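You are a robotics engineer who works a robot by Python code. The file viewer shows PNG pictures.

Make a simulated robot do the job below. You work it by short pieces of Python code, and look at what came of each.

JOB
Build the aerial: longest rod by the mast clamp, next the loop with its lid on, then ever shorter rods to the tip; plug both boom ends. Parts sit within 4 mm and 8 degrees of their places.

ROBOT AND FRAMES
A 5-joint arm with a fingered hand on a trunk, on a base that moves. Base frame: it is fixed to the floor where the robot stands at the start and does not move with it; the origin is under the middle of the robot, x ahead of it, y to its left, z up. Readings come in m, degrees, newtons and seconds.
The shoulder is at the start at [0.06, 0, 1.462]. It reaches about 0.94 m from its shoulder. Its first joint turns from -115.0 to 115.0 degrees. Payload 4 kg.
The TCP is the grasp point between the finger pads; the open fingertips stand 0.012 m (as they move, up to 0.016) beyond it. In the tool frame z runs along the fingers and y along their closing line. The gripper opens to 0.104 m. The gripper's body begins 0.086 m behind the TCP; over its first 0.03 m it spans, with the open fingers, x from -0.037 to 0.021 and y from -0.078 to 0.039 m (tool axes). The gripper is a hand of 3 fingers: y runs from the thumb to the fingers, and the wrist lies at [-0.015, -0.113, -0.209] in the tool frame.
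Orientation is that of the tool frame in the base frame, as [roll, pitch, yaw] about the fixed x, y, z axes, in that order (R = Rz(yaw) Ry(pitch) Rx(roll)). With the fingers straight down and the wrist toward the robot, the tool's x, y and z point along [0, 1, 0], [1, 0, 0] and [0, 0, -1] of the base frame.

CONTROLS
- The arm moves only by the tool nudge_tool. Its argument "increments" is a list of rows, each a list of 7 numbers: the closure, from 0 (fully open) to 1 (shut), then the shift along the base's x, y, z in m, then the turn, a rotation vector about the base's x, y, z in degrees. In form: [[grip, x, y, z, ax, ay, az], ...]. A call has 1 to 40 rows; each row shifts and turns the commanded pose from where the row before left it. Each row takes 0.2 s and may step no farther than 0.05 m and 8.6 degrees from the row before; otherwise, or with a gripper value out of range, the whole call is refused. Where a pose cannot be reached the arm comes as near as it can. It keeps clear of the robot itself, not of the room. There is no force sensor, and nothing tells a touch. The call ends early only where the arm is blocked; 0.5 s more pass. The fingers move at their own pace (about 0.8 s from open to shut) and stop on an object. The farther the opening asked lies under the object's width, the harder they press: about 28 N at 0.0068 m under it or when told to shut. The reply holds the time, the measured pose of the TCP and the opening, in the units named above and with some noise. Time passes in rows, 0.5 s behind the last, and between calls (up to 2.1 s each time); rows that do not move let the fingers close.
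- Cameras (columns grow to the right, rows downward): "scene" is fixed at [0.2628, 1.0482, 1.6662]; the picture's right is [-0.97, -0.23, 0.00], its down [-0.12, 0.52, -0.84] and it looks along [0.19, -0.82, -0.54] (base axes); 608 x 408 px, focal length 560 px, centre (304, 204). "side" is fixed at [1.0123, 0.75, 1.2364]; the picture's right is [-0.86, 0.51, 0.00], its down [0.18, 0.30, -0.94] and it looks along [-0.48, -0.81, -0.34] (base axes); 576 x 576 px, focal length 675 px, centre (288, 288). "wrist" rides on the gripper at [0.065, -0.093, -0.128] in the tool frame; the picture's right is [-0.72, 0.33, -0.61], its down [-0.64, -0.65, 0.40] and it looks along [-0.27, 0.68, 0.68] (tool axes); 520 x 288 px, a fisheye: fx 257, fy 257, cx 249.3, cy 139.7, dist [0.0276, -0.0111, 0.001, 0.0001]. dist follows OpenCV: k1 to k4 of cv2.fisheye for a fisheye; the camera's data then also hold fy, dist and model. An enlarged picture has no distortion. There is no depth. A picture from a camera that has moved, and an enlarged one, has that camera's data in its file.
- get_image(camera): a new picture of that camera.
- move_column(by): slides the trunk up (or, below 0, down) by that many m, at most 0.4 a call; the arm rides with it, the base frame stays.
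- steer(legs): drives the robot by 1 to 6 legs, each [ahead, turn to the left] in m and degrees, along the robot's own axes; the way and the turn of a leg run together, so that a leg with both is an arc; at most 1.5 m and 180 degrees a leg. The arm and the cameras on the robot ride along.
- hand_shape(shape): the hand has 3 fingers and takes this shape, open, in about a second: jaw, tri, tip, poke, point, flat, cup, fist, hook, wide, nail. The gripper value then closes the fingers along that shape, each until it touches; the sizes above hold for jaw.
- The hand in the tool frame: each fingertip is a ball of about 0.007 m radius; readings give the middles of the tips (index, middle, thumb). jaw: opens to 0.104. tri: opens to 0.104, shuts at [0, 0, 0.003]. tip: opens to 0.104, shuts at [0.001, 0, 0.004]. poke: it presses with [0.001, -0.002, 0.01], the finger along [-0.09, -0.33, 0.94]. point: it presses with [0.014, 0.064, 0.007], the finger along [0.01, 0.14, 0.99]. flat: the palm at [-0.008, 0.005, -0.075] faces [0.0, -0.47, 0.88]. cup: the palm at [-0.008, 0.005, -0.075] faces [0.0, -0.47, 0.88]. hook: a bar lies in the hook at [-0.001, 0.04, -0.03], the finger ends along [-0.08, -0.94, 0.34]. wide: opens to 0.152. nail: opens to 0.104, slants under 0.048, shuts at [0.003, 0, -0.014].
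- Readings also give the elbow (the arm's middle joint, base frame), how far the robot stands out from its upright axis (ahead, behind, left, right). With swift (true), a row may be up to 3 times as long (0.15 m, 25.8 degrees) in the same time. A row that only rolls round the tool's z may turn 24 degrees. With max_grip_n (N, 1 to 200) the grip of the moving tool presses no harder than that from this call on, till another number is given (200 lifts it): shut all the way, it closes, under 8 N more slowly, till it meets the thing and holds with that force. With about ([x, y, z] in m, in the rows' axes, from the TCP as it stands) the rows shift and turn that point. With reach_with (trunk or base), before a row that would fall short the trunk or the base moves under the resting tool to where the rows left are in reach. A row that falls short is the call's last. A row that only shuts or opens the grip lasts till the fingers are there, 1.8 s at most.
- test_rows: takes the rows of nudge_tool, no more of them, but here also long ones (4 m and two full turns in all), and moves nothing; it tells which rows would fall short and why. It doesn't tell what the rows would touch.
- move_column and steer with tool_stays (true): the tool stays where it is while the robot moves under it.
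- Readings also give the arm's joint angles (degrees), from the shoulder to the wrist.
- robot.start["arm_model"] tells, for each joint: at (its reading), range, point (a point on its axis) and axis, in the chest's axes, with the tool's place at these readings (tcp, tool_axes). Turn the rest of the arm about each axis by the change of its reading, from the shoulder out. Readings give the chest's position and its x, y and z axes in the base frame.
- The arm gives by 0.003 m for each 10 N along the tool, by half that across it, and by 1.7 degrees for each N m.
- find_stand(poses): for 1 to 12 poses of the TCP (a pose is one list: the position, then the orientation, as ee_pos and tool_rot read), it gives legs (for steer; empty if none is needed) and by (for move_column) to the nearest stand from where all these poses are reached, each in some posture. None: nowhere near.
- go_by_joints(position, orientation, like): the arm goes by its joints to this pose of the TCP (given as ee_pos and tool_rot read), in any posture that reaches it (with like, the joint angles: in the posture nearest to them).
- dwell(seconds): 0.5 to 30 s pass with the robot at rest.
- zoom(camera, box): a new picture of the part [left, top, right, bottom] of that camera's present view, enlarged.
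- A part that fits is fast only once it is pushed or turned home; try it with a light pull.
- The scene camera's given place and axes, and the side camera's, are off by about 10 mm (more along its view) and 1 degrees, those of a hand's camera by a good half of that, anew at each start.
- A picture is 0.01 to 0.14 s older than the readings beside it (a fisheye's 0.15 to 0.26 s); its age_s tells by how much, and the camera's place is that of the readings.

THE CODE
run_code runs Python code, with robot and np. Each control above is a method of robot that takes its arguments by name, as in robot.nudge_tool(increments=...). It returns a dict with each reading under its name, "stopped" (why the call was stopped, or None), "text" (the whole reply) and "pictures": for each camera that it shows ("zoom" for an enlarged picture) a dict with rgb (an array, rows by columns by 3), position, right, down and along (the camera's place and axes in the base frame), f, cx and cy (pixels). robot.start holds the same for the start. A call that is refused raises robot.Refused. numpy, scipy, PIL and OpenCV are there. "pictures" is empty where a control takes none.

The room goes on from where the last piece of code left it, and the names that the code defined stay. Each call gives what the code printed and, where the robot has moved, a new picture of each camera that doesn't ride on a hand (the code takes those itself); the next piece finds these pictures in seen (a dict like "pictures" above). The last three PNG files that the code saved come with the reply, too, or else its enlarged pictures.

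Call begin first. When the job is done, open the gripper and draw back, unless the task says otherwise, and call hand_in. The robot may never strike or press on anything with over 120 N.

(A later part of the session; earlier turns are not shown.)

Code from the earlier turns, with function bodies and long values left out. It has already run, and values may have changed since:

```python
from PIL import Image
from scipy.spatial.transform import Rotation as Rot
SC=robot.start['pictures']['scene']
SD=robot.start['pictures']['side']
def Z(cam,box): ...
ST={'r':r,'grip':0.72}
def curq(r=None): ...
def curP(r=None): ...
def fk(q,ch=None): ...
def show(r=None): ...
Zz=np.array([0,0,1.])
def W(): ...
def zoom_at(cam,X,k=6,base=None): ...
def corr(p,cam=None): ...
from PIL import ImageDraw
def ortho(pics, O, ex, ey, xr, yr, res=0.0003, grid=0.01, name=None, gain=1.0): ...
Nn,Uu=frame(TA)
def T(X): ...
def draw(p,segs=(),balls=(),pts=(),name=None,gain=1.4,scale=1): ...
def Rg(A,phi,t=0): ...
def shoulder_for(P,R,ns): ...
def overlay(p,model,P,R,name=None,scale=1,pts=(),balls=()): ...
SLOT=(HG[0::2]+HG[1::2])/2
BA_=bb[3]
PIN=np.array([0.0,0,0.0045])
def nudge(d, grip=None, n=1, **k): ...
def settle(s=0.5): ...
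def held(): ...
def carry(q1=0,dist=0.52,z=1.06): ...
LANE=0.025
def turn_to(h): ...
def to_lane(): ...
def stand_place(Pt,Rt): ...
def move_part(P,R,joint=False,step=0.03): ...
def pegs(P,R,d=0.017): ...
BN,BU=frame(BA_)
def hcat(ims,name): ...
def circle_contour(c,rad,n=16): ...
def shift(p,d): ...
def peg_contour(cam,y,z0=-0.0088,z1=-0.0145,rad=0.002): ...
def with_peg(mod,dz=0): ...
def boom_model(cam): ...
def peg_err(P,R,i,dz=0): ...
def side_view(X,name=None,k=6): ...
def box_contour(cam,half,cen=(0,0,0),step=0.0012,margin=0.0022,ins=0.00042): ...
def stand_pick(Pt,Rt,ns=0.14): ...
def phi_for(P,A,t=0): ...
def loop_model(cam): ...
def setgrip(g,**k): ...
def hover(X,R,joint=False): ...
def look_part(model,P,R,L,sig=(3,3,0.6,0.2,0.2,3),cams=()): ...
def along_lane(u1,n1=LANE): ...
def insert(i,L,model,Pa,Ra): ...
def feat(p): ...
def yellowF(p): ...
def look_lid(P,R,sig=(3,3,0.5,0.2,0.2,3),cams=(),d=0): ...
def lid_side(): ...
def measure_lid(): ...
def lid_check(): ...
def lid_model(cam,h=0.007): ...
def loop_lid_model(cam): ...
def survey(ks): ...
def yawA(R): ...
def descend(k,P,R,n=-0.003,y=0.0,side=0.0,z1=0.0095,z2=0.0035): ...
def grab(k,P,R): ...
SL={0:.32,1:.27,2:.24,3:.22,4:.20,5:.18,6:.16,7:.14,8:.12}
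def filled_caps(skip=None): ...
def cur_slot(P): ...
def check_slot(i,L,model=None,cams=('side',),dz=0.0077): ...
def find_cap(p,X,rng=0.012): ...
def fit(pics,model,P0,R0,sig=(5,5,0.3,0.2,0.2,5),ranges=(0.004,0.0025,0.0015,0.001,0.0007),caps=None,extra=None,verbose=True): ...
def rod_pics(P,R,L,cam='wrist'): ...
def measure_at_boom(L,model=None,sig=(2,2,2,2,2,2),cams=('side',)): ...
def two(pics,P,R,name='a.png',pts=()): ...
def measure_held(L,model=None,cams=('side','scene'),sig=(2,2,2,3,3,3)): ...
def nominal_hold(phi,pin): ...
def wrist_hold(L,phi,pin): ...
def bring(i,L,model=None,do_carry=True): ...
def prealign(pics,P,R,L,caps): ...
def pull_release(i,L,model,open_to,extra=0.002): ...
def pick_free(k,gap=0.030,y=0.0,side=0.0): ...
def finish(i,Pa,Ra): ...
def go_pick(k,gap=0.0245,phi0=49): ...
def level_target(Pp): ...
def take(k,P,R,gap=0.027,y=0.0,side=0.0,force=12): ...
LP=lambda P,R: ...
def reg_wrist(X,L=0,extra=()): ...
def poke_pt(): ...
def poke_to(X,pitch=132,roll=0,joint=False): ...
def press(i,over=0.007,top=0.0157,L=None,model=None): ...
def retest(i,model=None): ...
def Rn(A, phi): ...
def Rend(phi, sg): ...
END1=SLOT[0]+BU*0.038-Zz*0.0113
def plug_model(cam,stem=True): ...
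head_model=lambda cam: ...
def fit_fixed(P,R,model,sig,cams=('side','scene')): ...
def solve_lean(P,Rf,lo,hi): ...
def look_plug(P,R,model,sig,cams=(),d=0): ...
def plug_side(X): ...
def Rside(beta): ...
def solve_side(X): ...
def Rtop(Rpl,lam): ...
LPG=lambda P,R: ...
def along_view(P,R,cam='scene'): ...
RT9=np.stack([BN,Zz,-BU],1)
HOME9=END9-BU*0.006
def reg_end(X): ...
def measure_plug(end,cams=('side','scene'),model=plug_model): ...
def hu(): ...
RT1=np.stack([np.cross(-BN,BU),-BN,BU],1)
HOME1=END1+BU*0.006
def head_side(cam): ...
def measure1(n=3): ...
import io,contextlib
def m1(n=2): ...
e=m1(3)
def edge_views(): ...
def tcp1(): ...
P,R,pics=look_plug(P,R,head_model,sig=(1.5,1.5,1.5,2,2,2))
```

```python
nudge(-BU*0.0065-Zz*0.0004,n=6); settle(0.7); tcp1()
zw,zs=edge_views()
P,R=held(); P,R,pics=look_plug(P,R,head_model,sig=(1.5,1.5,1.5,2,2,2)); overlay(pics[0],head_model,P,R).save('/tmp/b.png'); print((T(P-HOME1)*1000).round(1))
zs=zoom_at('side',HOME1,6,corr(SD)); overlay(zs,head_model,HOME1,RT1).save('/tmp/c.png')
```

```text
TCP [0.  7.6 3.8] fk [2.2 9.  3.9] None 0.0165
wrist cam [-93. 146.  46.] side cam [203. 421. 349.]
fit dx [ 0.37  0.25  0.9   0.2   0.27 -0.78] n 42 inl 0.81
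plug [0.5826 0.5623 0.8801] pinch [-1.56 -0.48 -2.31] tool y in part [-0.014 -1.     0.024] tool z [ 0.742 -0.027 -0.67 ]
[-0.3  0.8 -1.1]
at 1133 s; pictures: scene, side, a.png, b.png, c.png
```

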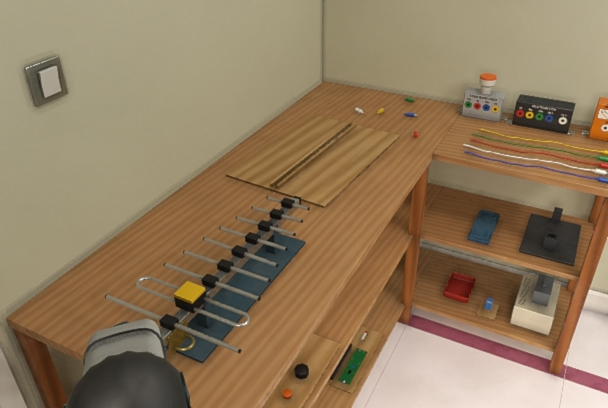

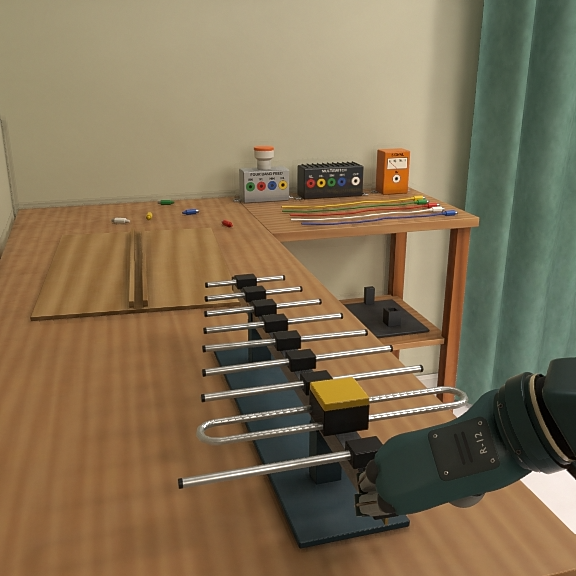

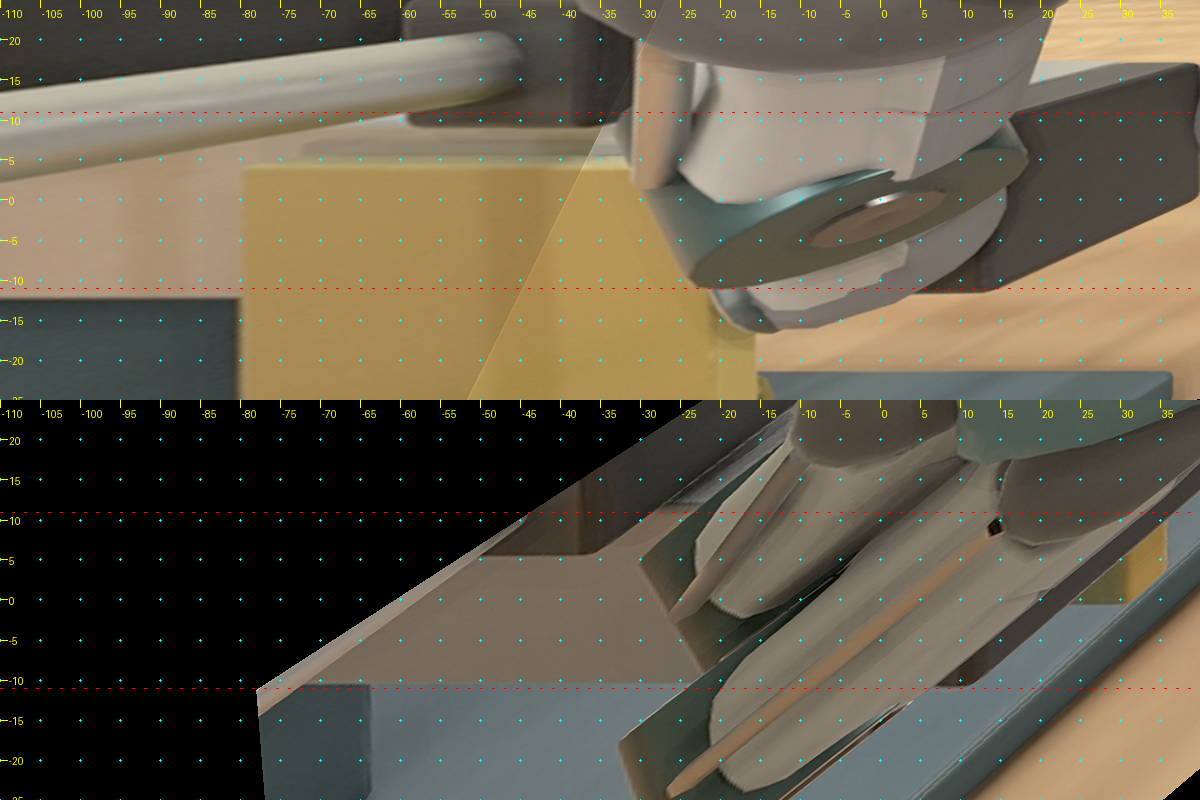

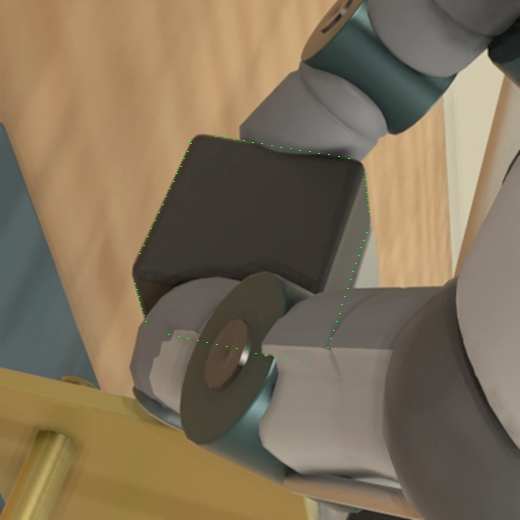

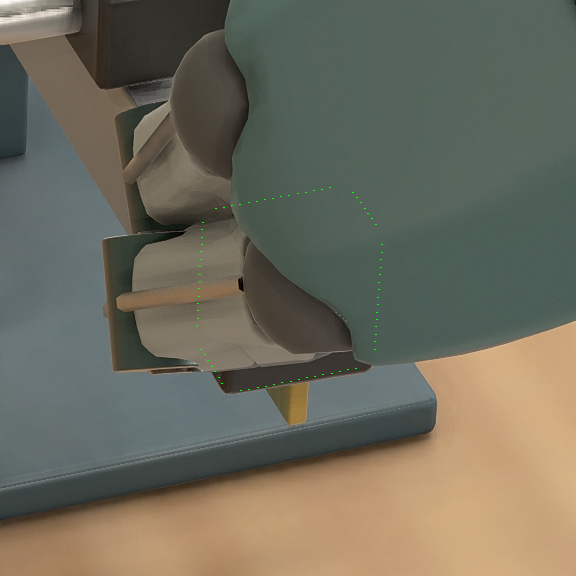

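```python
def side1():
    zs=zoom_at('side',HOME1+Zz*-0.011+BU*0.006,10,corr(SD))
    Pb,Rb=fit([zs],head_side,HOME1,RT1,sig=(0.05,0.4,3,0.3,0.3,0.3),ranges=(0.0015,0.0012,0.0008,0.0006))
    print('   plug vs home',(T(Pb-HOME1)*1000).round(2)); return overlay(zs,head_side,HOME1,RT1).crop((0,100,576,420))
ims=[side1()]
nudge(-BU*0.0055,n=6); settle(0.8); tcp1(); ims.append(side1())
nudge(BU*0.0045,n=3); settle(0.6); tcp1(); ims.append(side1())
setgrip(1.0,max_grip_n=3); settle(0.6); tcp1()
nudge(BU*0.006,n=6); settle(0.8); tcp1(); ims.append(side1())
im=Image.new('RGB',(1152,640))
for i,x in enumerate(ims): im.paste(x,((i%2)*576,(i//2)*320))
im.save('/tmp/a.png')
draw(zoom_at('wrist',HOME1,6,corr(W()))).save('/tmp/b.png')
```

```text
fit dx [ 0.   -0.27  0.46  0.04  0.   -0.05] n 29 inl 0.93
   plug vs home [ 0.27  0.46 -0.  ]
TCP [0.9 6.1 3.1] fk [1.7 7.8 3.3] None 0.0171
fit dx [ 0.    0.    0.23  0.02 -0.   -0.02] n 32 inl 1.0
   plug vs home [-0.    0.23 -0.  ]
TCP [1.1 6.7 4.5] fk [1.  7.1 4. ] None 0.0164
fit dx [-0.    0.03  0.24  0.02 -0.   -0.02] n 29 inl 1.0
   plug vs home [-0.03  0.24  0.  ]
TCP [1.  6.7 4.4] fk [0.7 7.2 3.7] None 0.018
TCP [ 0.3 12.3  2.7] fk [ 0.3 10.9  3. ] None 0.0166
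fit dx [ 0.   -0.01  2.6   0.01 -0.   -0.01] n 23 inl 0.57
   plug vs home [ 0.   2.6 -0. ]
at 1141 s; pictures: scene, side, a.png, b.png
```

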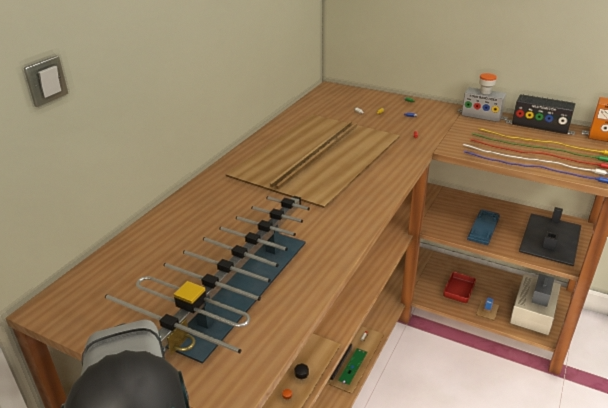

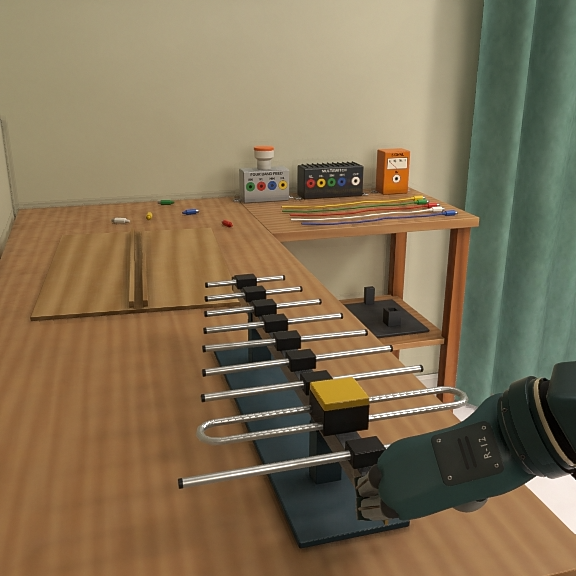

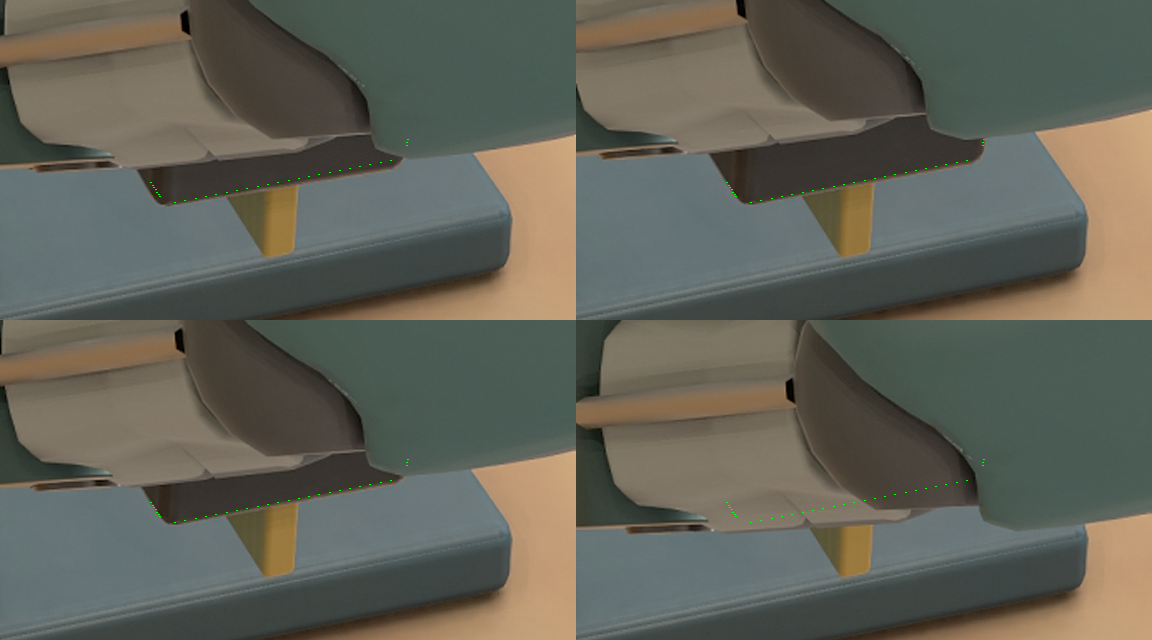

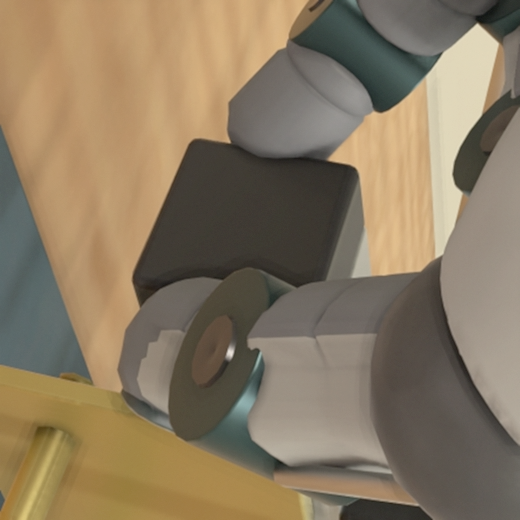

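```python
setgrip(0.66); settle(0.5)
nudge(BU*0.02+Zz*0.01,n=3); settle(0.5)
draw(zoom_at('wrist',HOME1,5,corr(W()))).save('/tmp/b.png')
nudge(BU*0.03+Zz*0.10,n=4); 
carry(q1=-20,dist=0.45,z=1.10); settle(0.5)
pics=[zoom_at(c,HOME1,6,corr(b)) for c,b in (('side',SD),('scene',SC))]
P,R=fit(pics,head_model,HOME1,RT1,sig=(2,2,2,3,3,3),ranges=(0.002,0.0013,0.001,0.0007)); print('plug B off',(T(P-HOME1)*1000).round(2),T(Rot.from_matrix(R@RT1.T).as_rotvec(degrees=True)).round(1))
hcat([overlay(p,head_model,HOME1,RT1) for p in pics],'/tmp/a.png')
```

```text
t 1149.8 stop None P [0.3406, 0.5993, 1.1018] rot [176.5, 41.7, 46.0] gap 0.0341 q [-20.   -8.4 140.5  -7.4 -53.9] base [0.3097, 1.1078, -101.9] cz 1.1308
fit dx [-0.2  -0.03  0.3   1.37 -0.68  0.11] n 148 inl 0.86
plug B off [0.03 0.3  0.2 ] [ 0.7  0.1 -1.4]
at 1150 s; pictures: scene, side, b.png, a.png
```

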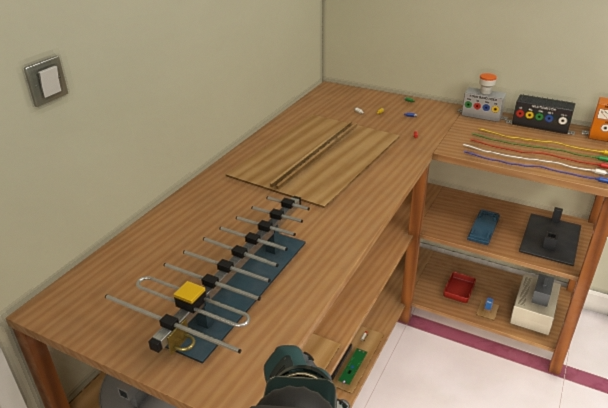

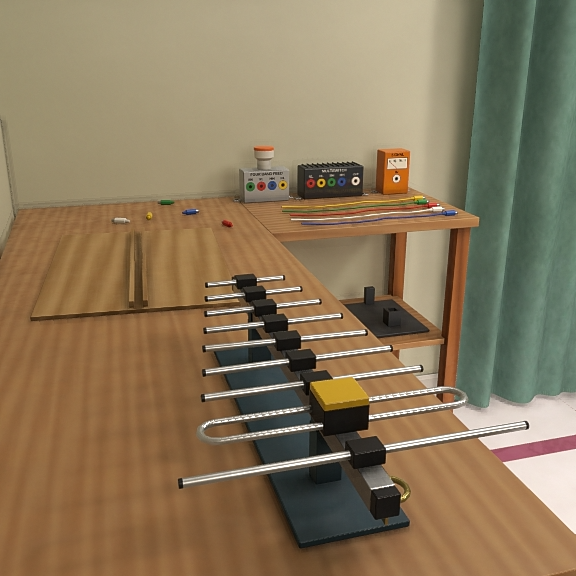

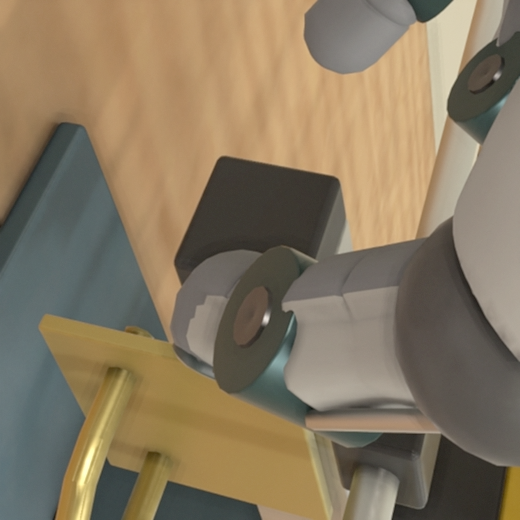

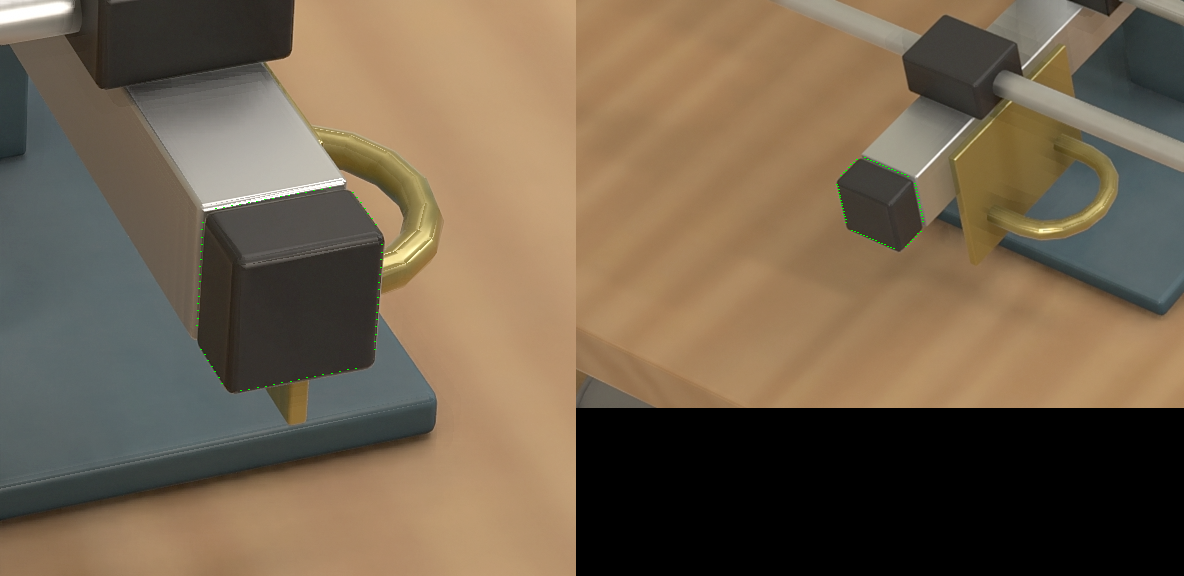

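```python
def final_check():
    b=io.StringIO()
    with contextlib.redirect_stdout(b):
        for i in range(9):
            check_slot(i,0.27 if i==1 else SL[i],loop_model if i==1 else None,cams=('side','scene'))
            check_slot(i,0.27 if i==1 else SL[i],loop_model if i==1 else None,cams=('side',))
        lid_check()
    print('\n'.join(l for l in b.getvalue().split('\n') if 'off' in l))
print(SL); final_check()
for i in (3,4,5):
    Rt=Rg(BA_,48); print(i,shoulder_for(SLOT[i]+Zz*0.0077-Rt@PIN,Rt,LANE))
```

```text
{0: 0.32, 1: 0.27, 2: 0.24, 3: 0.22, 4: 0.2, 5: 0.18, 6: 0.16, 7: 0.14, 8: 0.12}
slot 1 off [-0.06 -0.16  0.24] [ 0.57  0.09 -0.04]
slot 1 off [-0.02 -0.15  0.28] [0.64 0.05 0.02]
slot 2 off [-0.03  0.03  0.65] [-1.48  0.41 -0.48]
slot 2 off [-0.07 -0.12  0.53] [-0.96  0.07  0.07]
slot 3 off [-0.02 -0.27  0.25] [ 0.99  0.14 -0.23]
slot 3 off [ 0.05 -0.08  0.35] [ 0.36 -0.24  0.42]
slot 4 off [-0.03 -0.23  0.32] [1.2  0.11 0.35]
slot 4 off [ 0.06 -0.09  0.41] [ 0.63 -0.13  0.81]
slot 5 off [-0.05 -0.29  0.27] [ 1.16  0.15 -2.45]
slot 5 off [ 0.07 -0.08  0.38] [ 0.38 -0.32 -1.45]
slot 6 off [-0.03 -0.21  0.31] [ 1.43  0.14 -0.36]
slot 6 off [ 0.04 -0.12  0.38] [ 0.45 -0.14  0.25]
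slot 7 off [-0.05 -0.23  0.31] [1.23 0.15 0.6 ]
slot 7 off [ 0.04 -0.12  0.39] [ 0.25 -0.09  1.13]
slot 8 off [-0.05 -0.24  0.28] [1.28 0.15 0.98]
slot 8 off [ 0.08 -0.14  0.41] [-0.04 -0.24  1.82]
slot 9 off [-0.04 -0.24  0.32] [0.62 0.07 0.63]
slot 9 off [ 0.03 -0.13  0.35] [-0.05 -0.09  0.94]
lid off [0.06 0.05 0.53] [-0.94  0.31 -0.07]
3 (array([0.025 , 0.8375]), np.float64(0.5537372542920265))
4 (array([0.025 , 0.7826]), np.float64(0.5538001820872017))
5 (array([0.025 , 0.7276]), np.float64(0.5538631098823771))
at 1150 s; pictures: 2635_zoom.png, 2636_zoom.png, 2637_zoom.png
```

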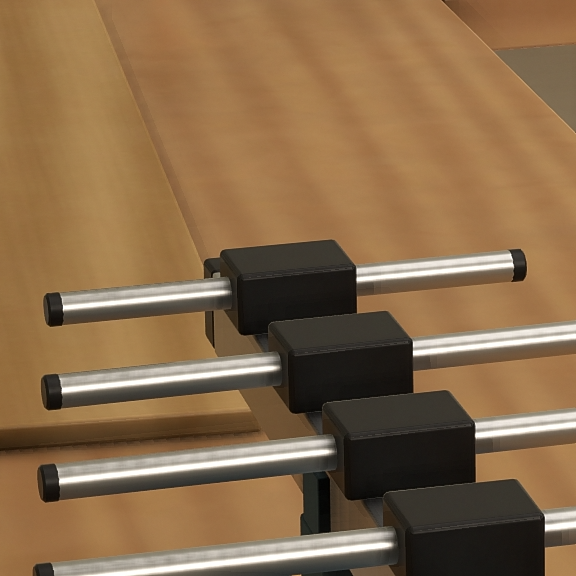

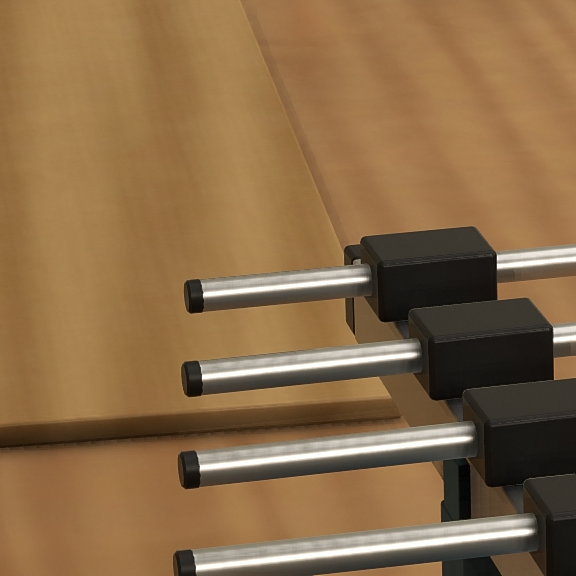

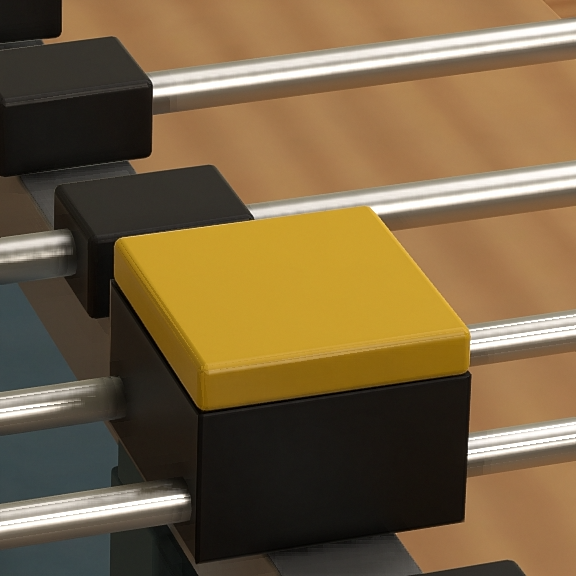

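```python
setgrip(0.73)
Rt=Rg(BA_,48); X=SLOT[4]+Zz*0.0077
stand_place(X-Rt@PIN,Rt)
X=SLOT[3]+Zz*0.0077; phi=phi_for(X,BA_); print([phi_for(SLOT[i]+Zz*0.0077,BA_) for i in (3,4,5)])
print(hover(X+Zz*0.11,Rg(BA_,phi),joint=True)); show()
ims=retest(3); hcat(ims,'/tmp/a.png')
```

```text
want shoulder [0.025  0.7826] 0.5538001820872017
steer [[0.0, -2.428]] -> [  0.0235   1.1476 -89.97  ] None t 1152.1
steer [[0.305, 0.0]] -> [  0.0249   0.845  -89.87  ] None t 1154.2
shoulder [0.0251 0.785  1.1304] wanted [0.0251 0.7825]
[55.399681479396726, 47.71601785303096, 42.23367146767018]
[ 0.0006 -0.0009  0.0022]
t 1159.0 stop None P [0.6455, 0.1727, 1.0133] rot [-179.9, -55.4, -14.6] gap 0.0303 q [-47.3  40.4  98.9 -22.5  67.4] base [0.2349, 0.8088, -104.3] cz 1.1304
phi 55.463102894142246 [-0.0506  0.0782 -0.1836]
fit dx [ 1.26 -1.26 -0.04 -0.    0.03  0.29] n 159 inl 0.74
part [0.648  0.1731 0.9002] [-0.    0.03  4.55] pinch [-4.05  1.29 29.18] tool y in part [-0.006 -1.    -0.001]
fit dx [-1.13 -0.01 -0.06 -0.01  0.02 -0.03] n 182 inl 0.75
part [0.6469 0.1734 0.9001] [-0.01  0.05  4.52] pinch [-2.02  0.6  10.64] tool y in part [-0.003 -1.    -0.001]
fit dx [ 0.01 -0.03  0.46  0.31 -0.04  0.66] n 151 inl 0.87
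slot 4 off [ 0.01 -0.03  0.46] [ 0.31 -0.04  0.66]
RETEST 4 gap 0.019 hand rose 5.3 part 0.46
at 1170 s; pictures: scene, side, a.png
```

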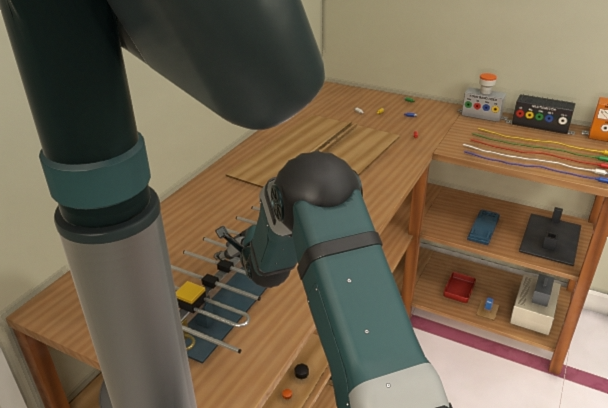

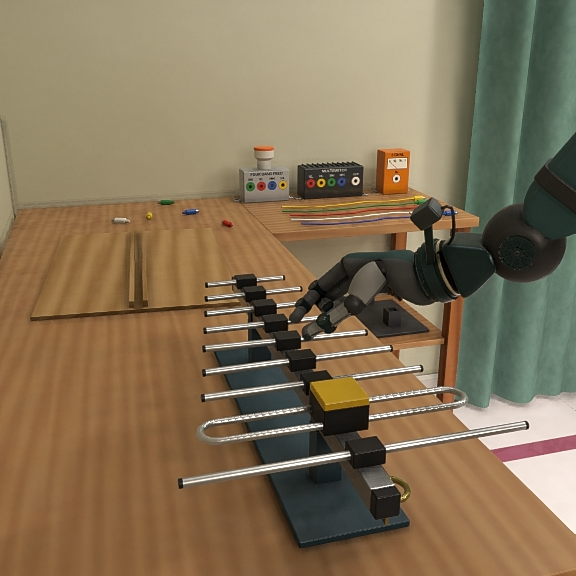

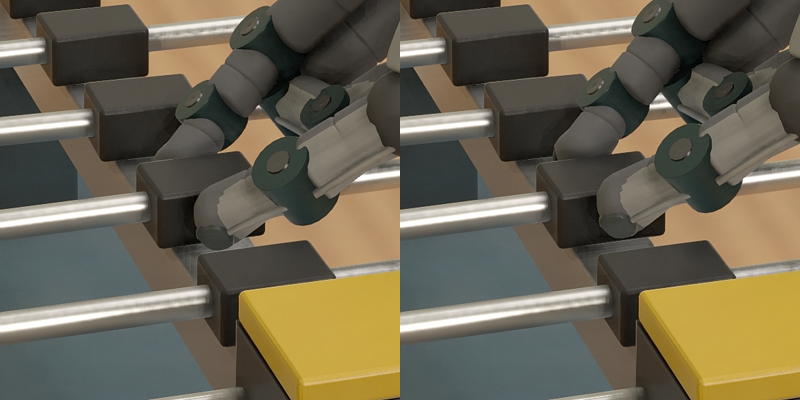

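```python
ims=retest(4)+retest(5); hcat(ims,'/tmp/a.png')
```

```text
phi 47.64024640132338 [-0.008   0.0138 -0.0247]
fit dx [ 0.36 -0.39 -0.05 -0.    0.01 -2.46] n 153 inl 0.63
part [0.6337 0.1209 0.9002] [-0.    0.01  1.8 ] pinch [-0.37  0.67 30.1 ] tool y in part [ 0.046 -0.999 -0.   ]
fit dx [-0.16 -0.84 -0.07 -0.01  0.01  0.09] n 176 inl 0.73
part [0.6333 0.1202 0.9001] [-0.01  0.02  1.89] pinch [-1.12  0.39 11.67] tool y in part [ 0.041 -0.999 -0.   ]
fit dx [ 0.01 -0.04  0.42  0.15 -0.49 -1.05] n 156 inl 0.82
slot 5 off [ 0.01 -0.04  0.42] [ 0.16 -0.49 -1.05]
RETEST 5 gap 0.0184 hand rose 4.8 part 0.42
phi 42.16978196597608 [-0.0128  0.0249 -0.0376]
fit dx [-0.12 -0.56 -0.04 -0.    0.01 -0.4 ] n 139 inl 0.71
part [0.6195 0.0676 0.9002] [-0.    0.01  3.86] pinch [-0.43 -0.28 28.2 ] tool y in part [ 0.007 -1.    -0.004]
fit dx [ 0.23  1.19 -0.08 -0.01  0.01  0.  ] n 164 inl 0.79
part [0.62   0.0687 0.9001] [-0.01  0.02  3.86] pinch [-0.88 -1.01 12.68] tool y in part [ 0.007 -1.    -0.004]
fit dx [-0.02 -0.05  0.44  0.2  -0.19  0.32] n 175 inl 0.77
slot 6 off [-0.02 -0.05  0.44] [ 0.2  -0.19  0.32]
RETEST 6 gap 0.0176 hand rose 5.0 part 0.44
at 1191 s; pictures: scene, side, a.png
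```

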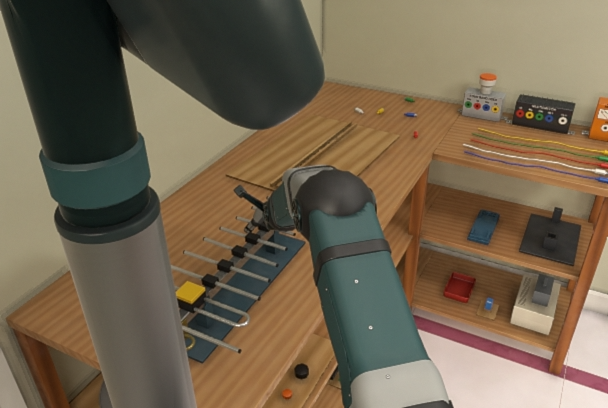

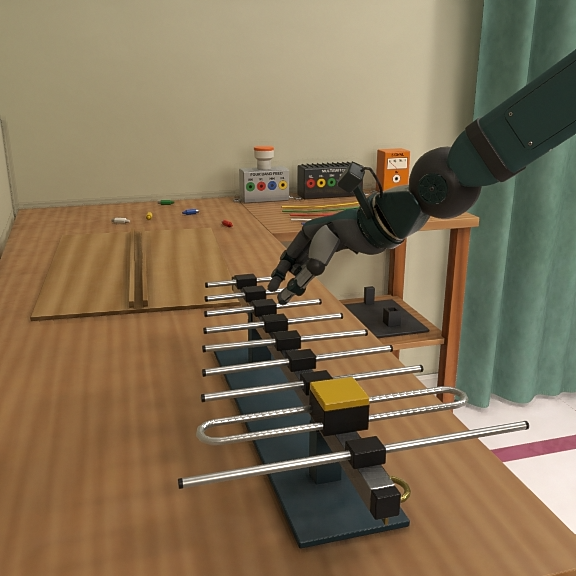

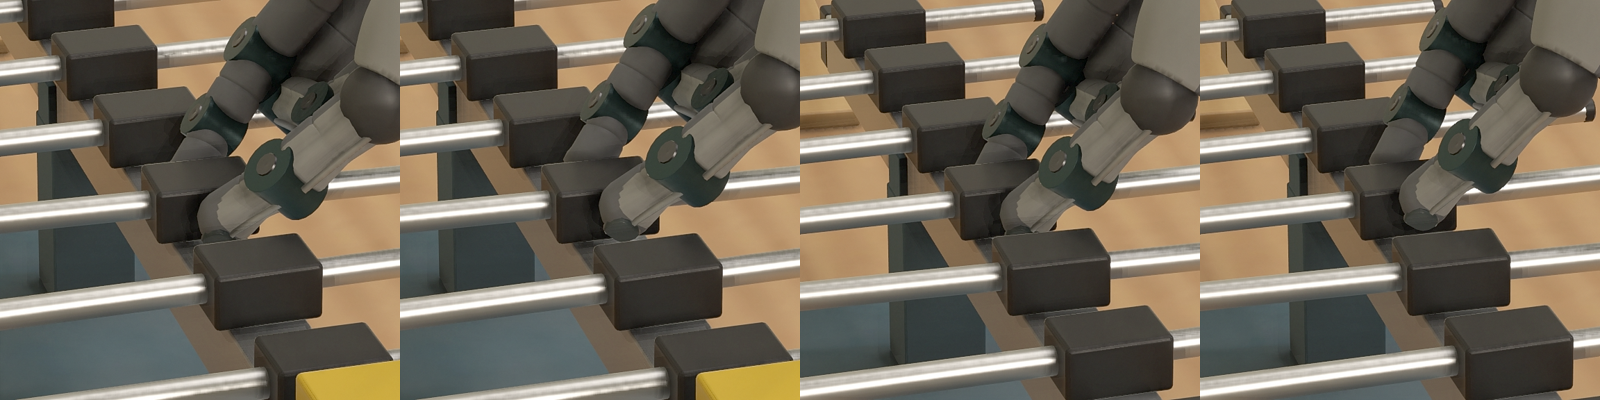

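```python
nudge(Zz*0.10,n=4); setgrip(0.0)
carry(q1=-10,dist=0.48,z=1.12)
along_lane(1.15); settle(3); show()
final_check()
pics=[zoom_at(c,HOME1,6,corr(b)) for c,b in (('side',SD),('scene',SC))]
P,R=fit(pics,head_model,HOME1,RT1,sig=(2,2,2,3,3,3),ranges=(0.002,0.0013,0.001,0.0007)); print('plug B off',(T(P-HOME1)*1000).round(2),T(Rot.from_matrix(R@RT1.T).as_rotvec(degrees=True)).round(1))
pics=[zoom_at(c,HOME9,8,corr(b)) for c,b in (('side',SD),('scene',SC))]
hcat([overlay(p,head_model,HOME9,RT9) for p in pics],'/tmp/a.png')
draw(Z('scene',[80,170,350,385])).resize((1080,860)).save('/tmp/b.png')
```

```text
t 1202.1 stop None P [0.2229, 0.2737, 1.1222] rot [-179.8, -42.1, -45.9] gap 0.0979 q [-10.2  -5.9 137.1  -4.8  56.5] base [0.2349, 0.8088, -104.3] cz 1.1296
steer [[-0.305, 0.0]] -> [  0.0234   1.1413 -89.27  ] None t 1204.6
steer [[-0.009, 0.0]] -> [  0.0225   1.1492 -88.97  ] None t 1205.6
t 1208.8 stop None P [0.3017, 0.5684, 1.1205] rot [-180.0, -42.1, -45.5] gap 0.0979 q [-10.1  -5.8 137.1  -5.   56.4] base [0.3093, 1.1089, -103.4] cz 1.1297
slot 1 off [-0.06 -0.16  0.23] [ 0.58  0.08 -0.03]
slot 1 off [-0.02 -0.15  0.27] [0.61 0.04 0.03]
slot 2 off [-0.02  0.03  0.64] [-1.48  0.4  -0.46]
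slot 2 off [-0.08 -0.11  0.5 ] [-0.86  0.05  0.06]
slot 3 off [-0.03 -0.27  0.25] [ 0.97  0.13 -0.22]
slot 3 off [ 0.05 -0.08  0.35] [ 0.36 -0.25  0.44]
slot 4 off [-0.03 -0.22  0.33] [1.21 0.12 0.34]
slot 4 off [ 0.05 -0.09  0.41] [ 0.62 -0.13  0.8 ]
slot 5 off [-0.05 -0.28  0.26] [ 1.17  0.15 -2.44]
slot 5 off [ 0.06 -0.08  0.38] [ 0.38 -0.31 -1.47]
slot 6 off [-0.02 -0.2   0.31] [ 1.47  0.13 -0.34]
slot 6 off [ 0.04 -0.12  0.38] [ 0.42 -0.16  0.29]
slot 7 off [-0.05 -0.22  0.3 ] [1.28 0.16 0.6 ]
slot 7 off [ 0.04 -0.12  0.39] [ 0.21 -0.07  1.07]
slot 8 off [-0.05 -0.25  0.28] [1.29 0.15 0.98]
slot 8 off [ 0.08 -0.14  0.41] [-0.   -0.24  1.81]
slot 9 off [-0.03 -0.21  0.33] [0.63 0.05 0.66]
slot 9 off [ 0.04 -0.13  0.35] [-0.05 -0.12  1.04]
lid off [0.04 0.04 0.54] [-0.91  0.29  0.08]
fit dx [-0.21 -0.03  0.34  1.59 -0.53  0.07] n 148 inl 0.85
plug B off [0.03 0.34 0.21] [ 0.5  0.1 -1.6]
at 1245 s; pictures: scene, side, a.png, b.png
```

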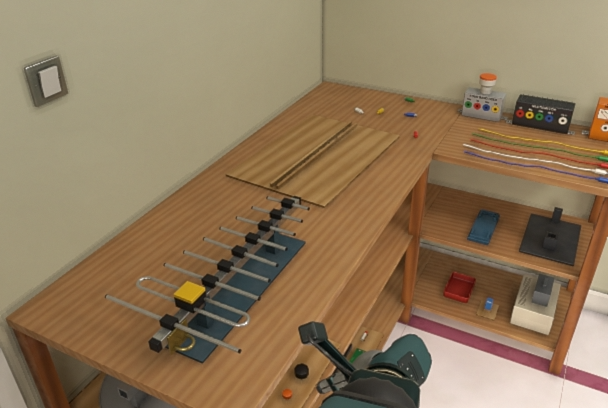

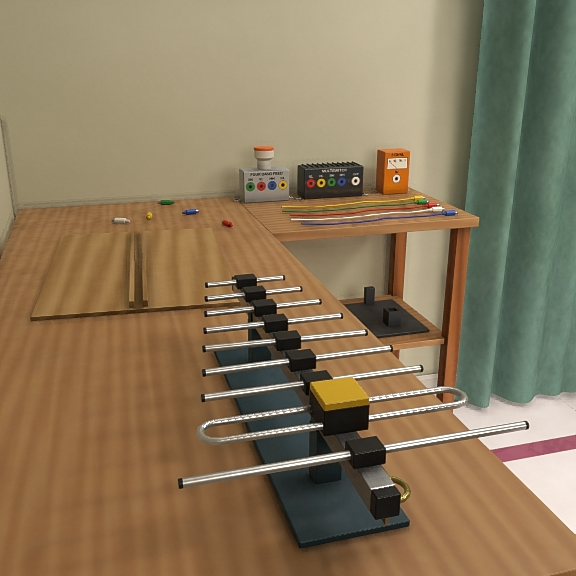

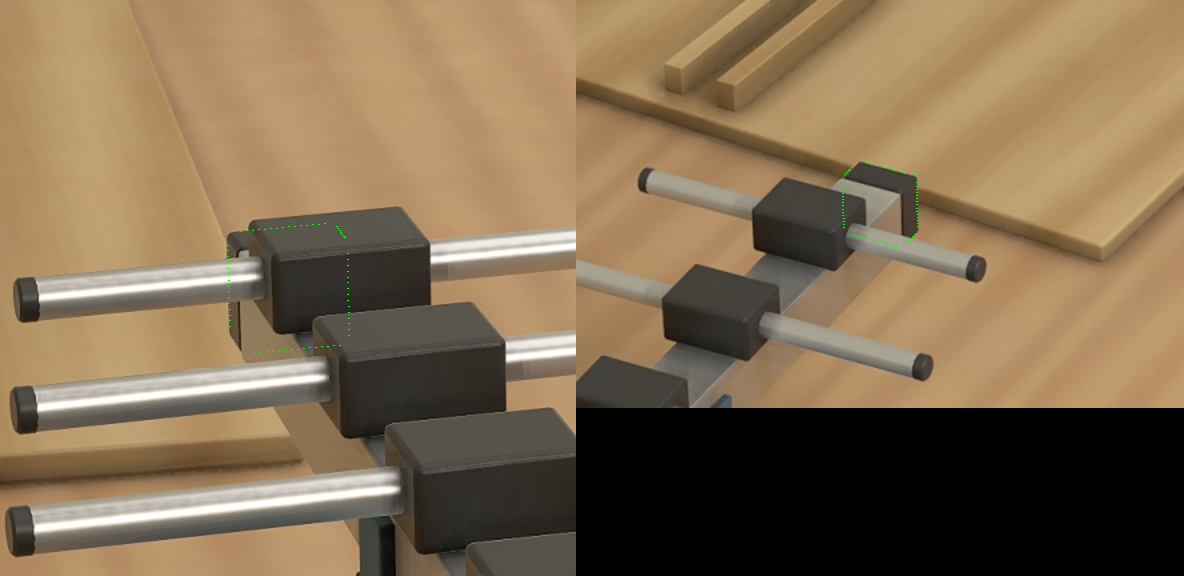

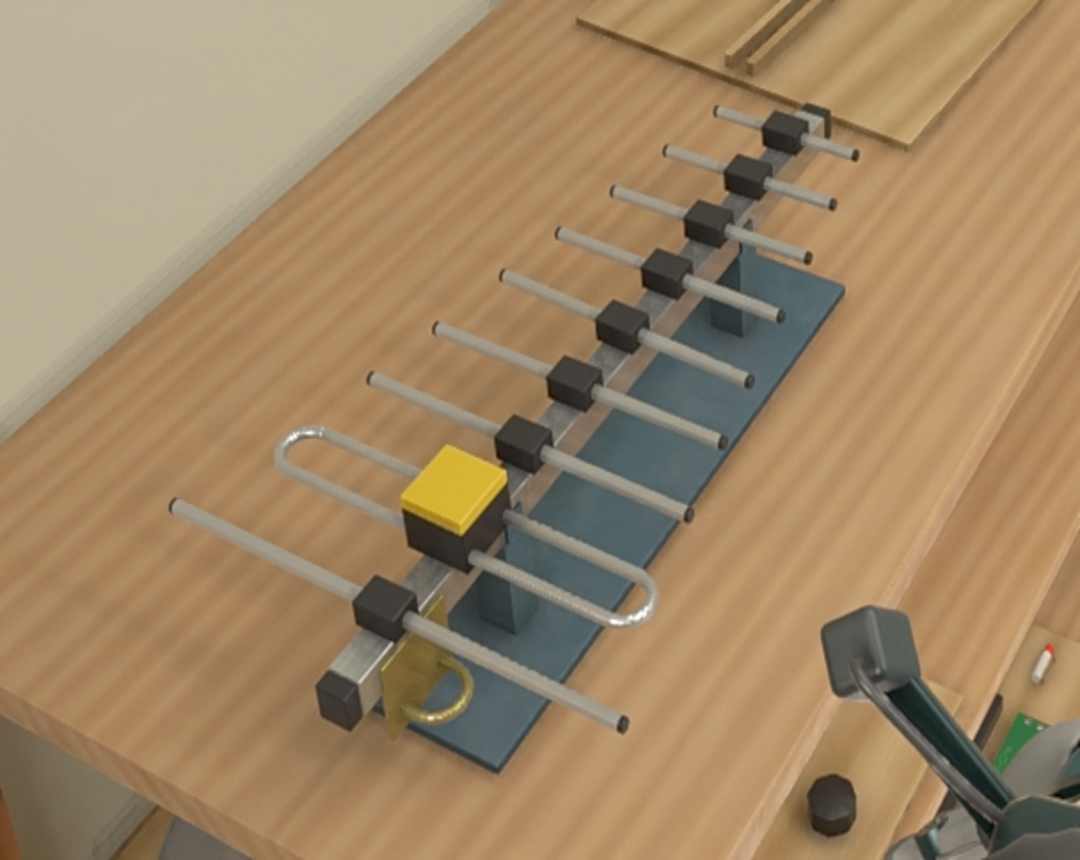

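Request:
hand_in()

```text
Handed in.
```

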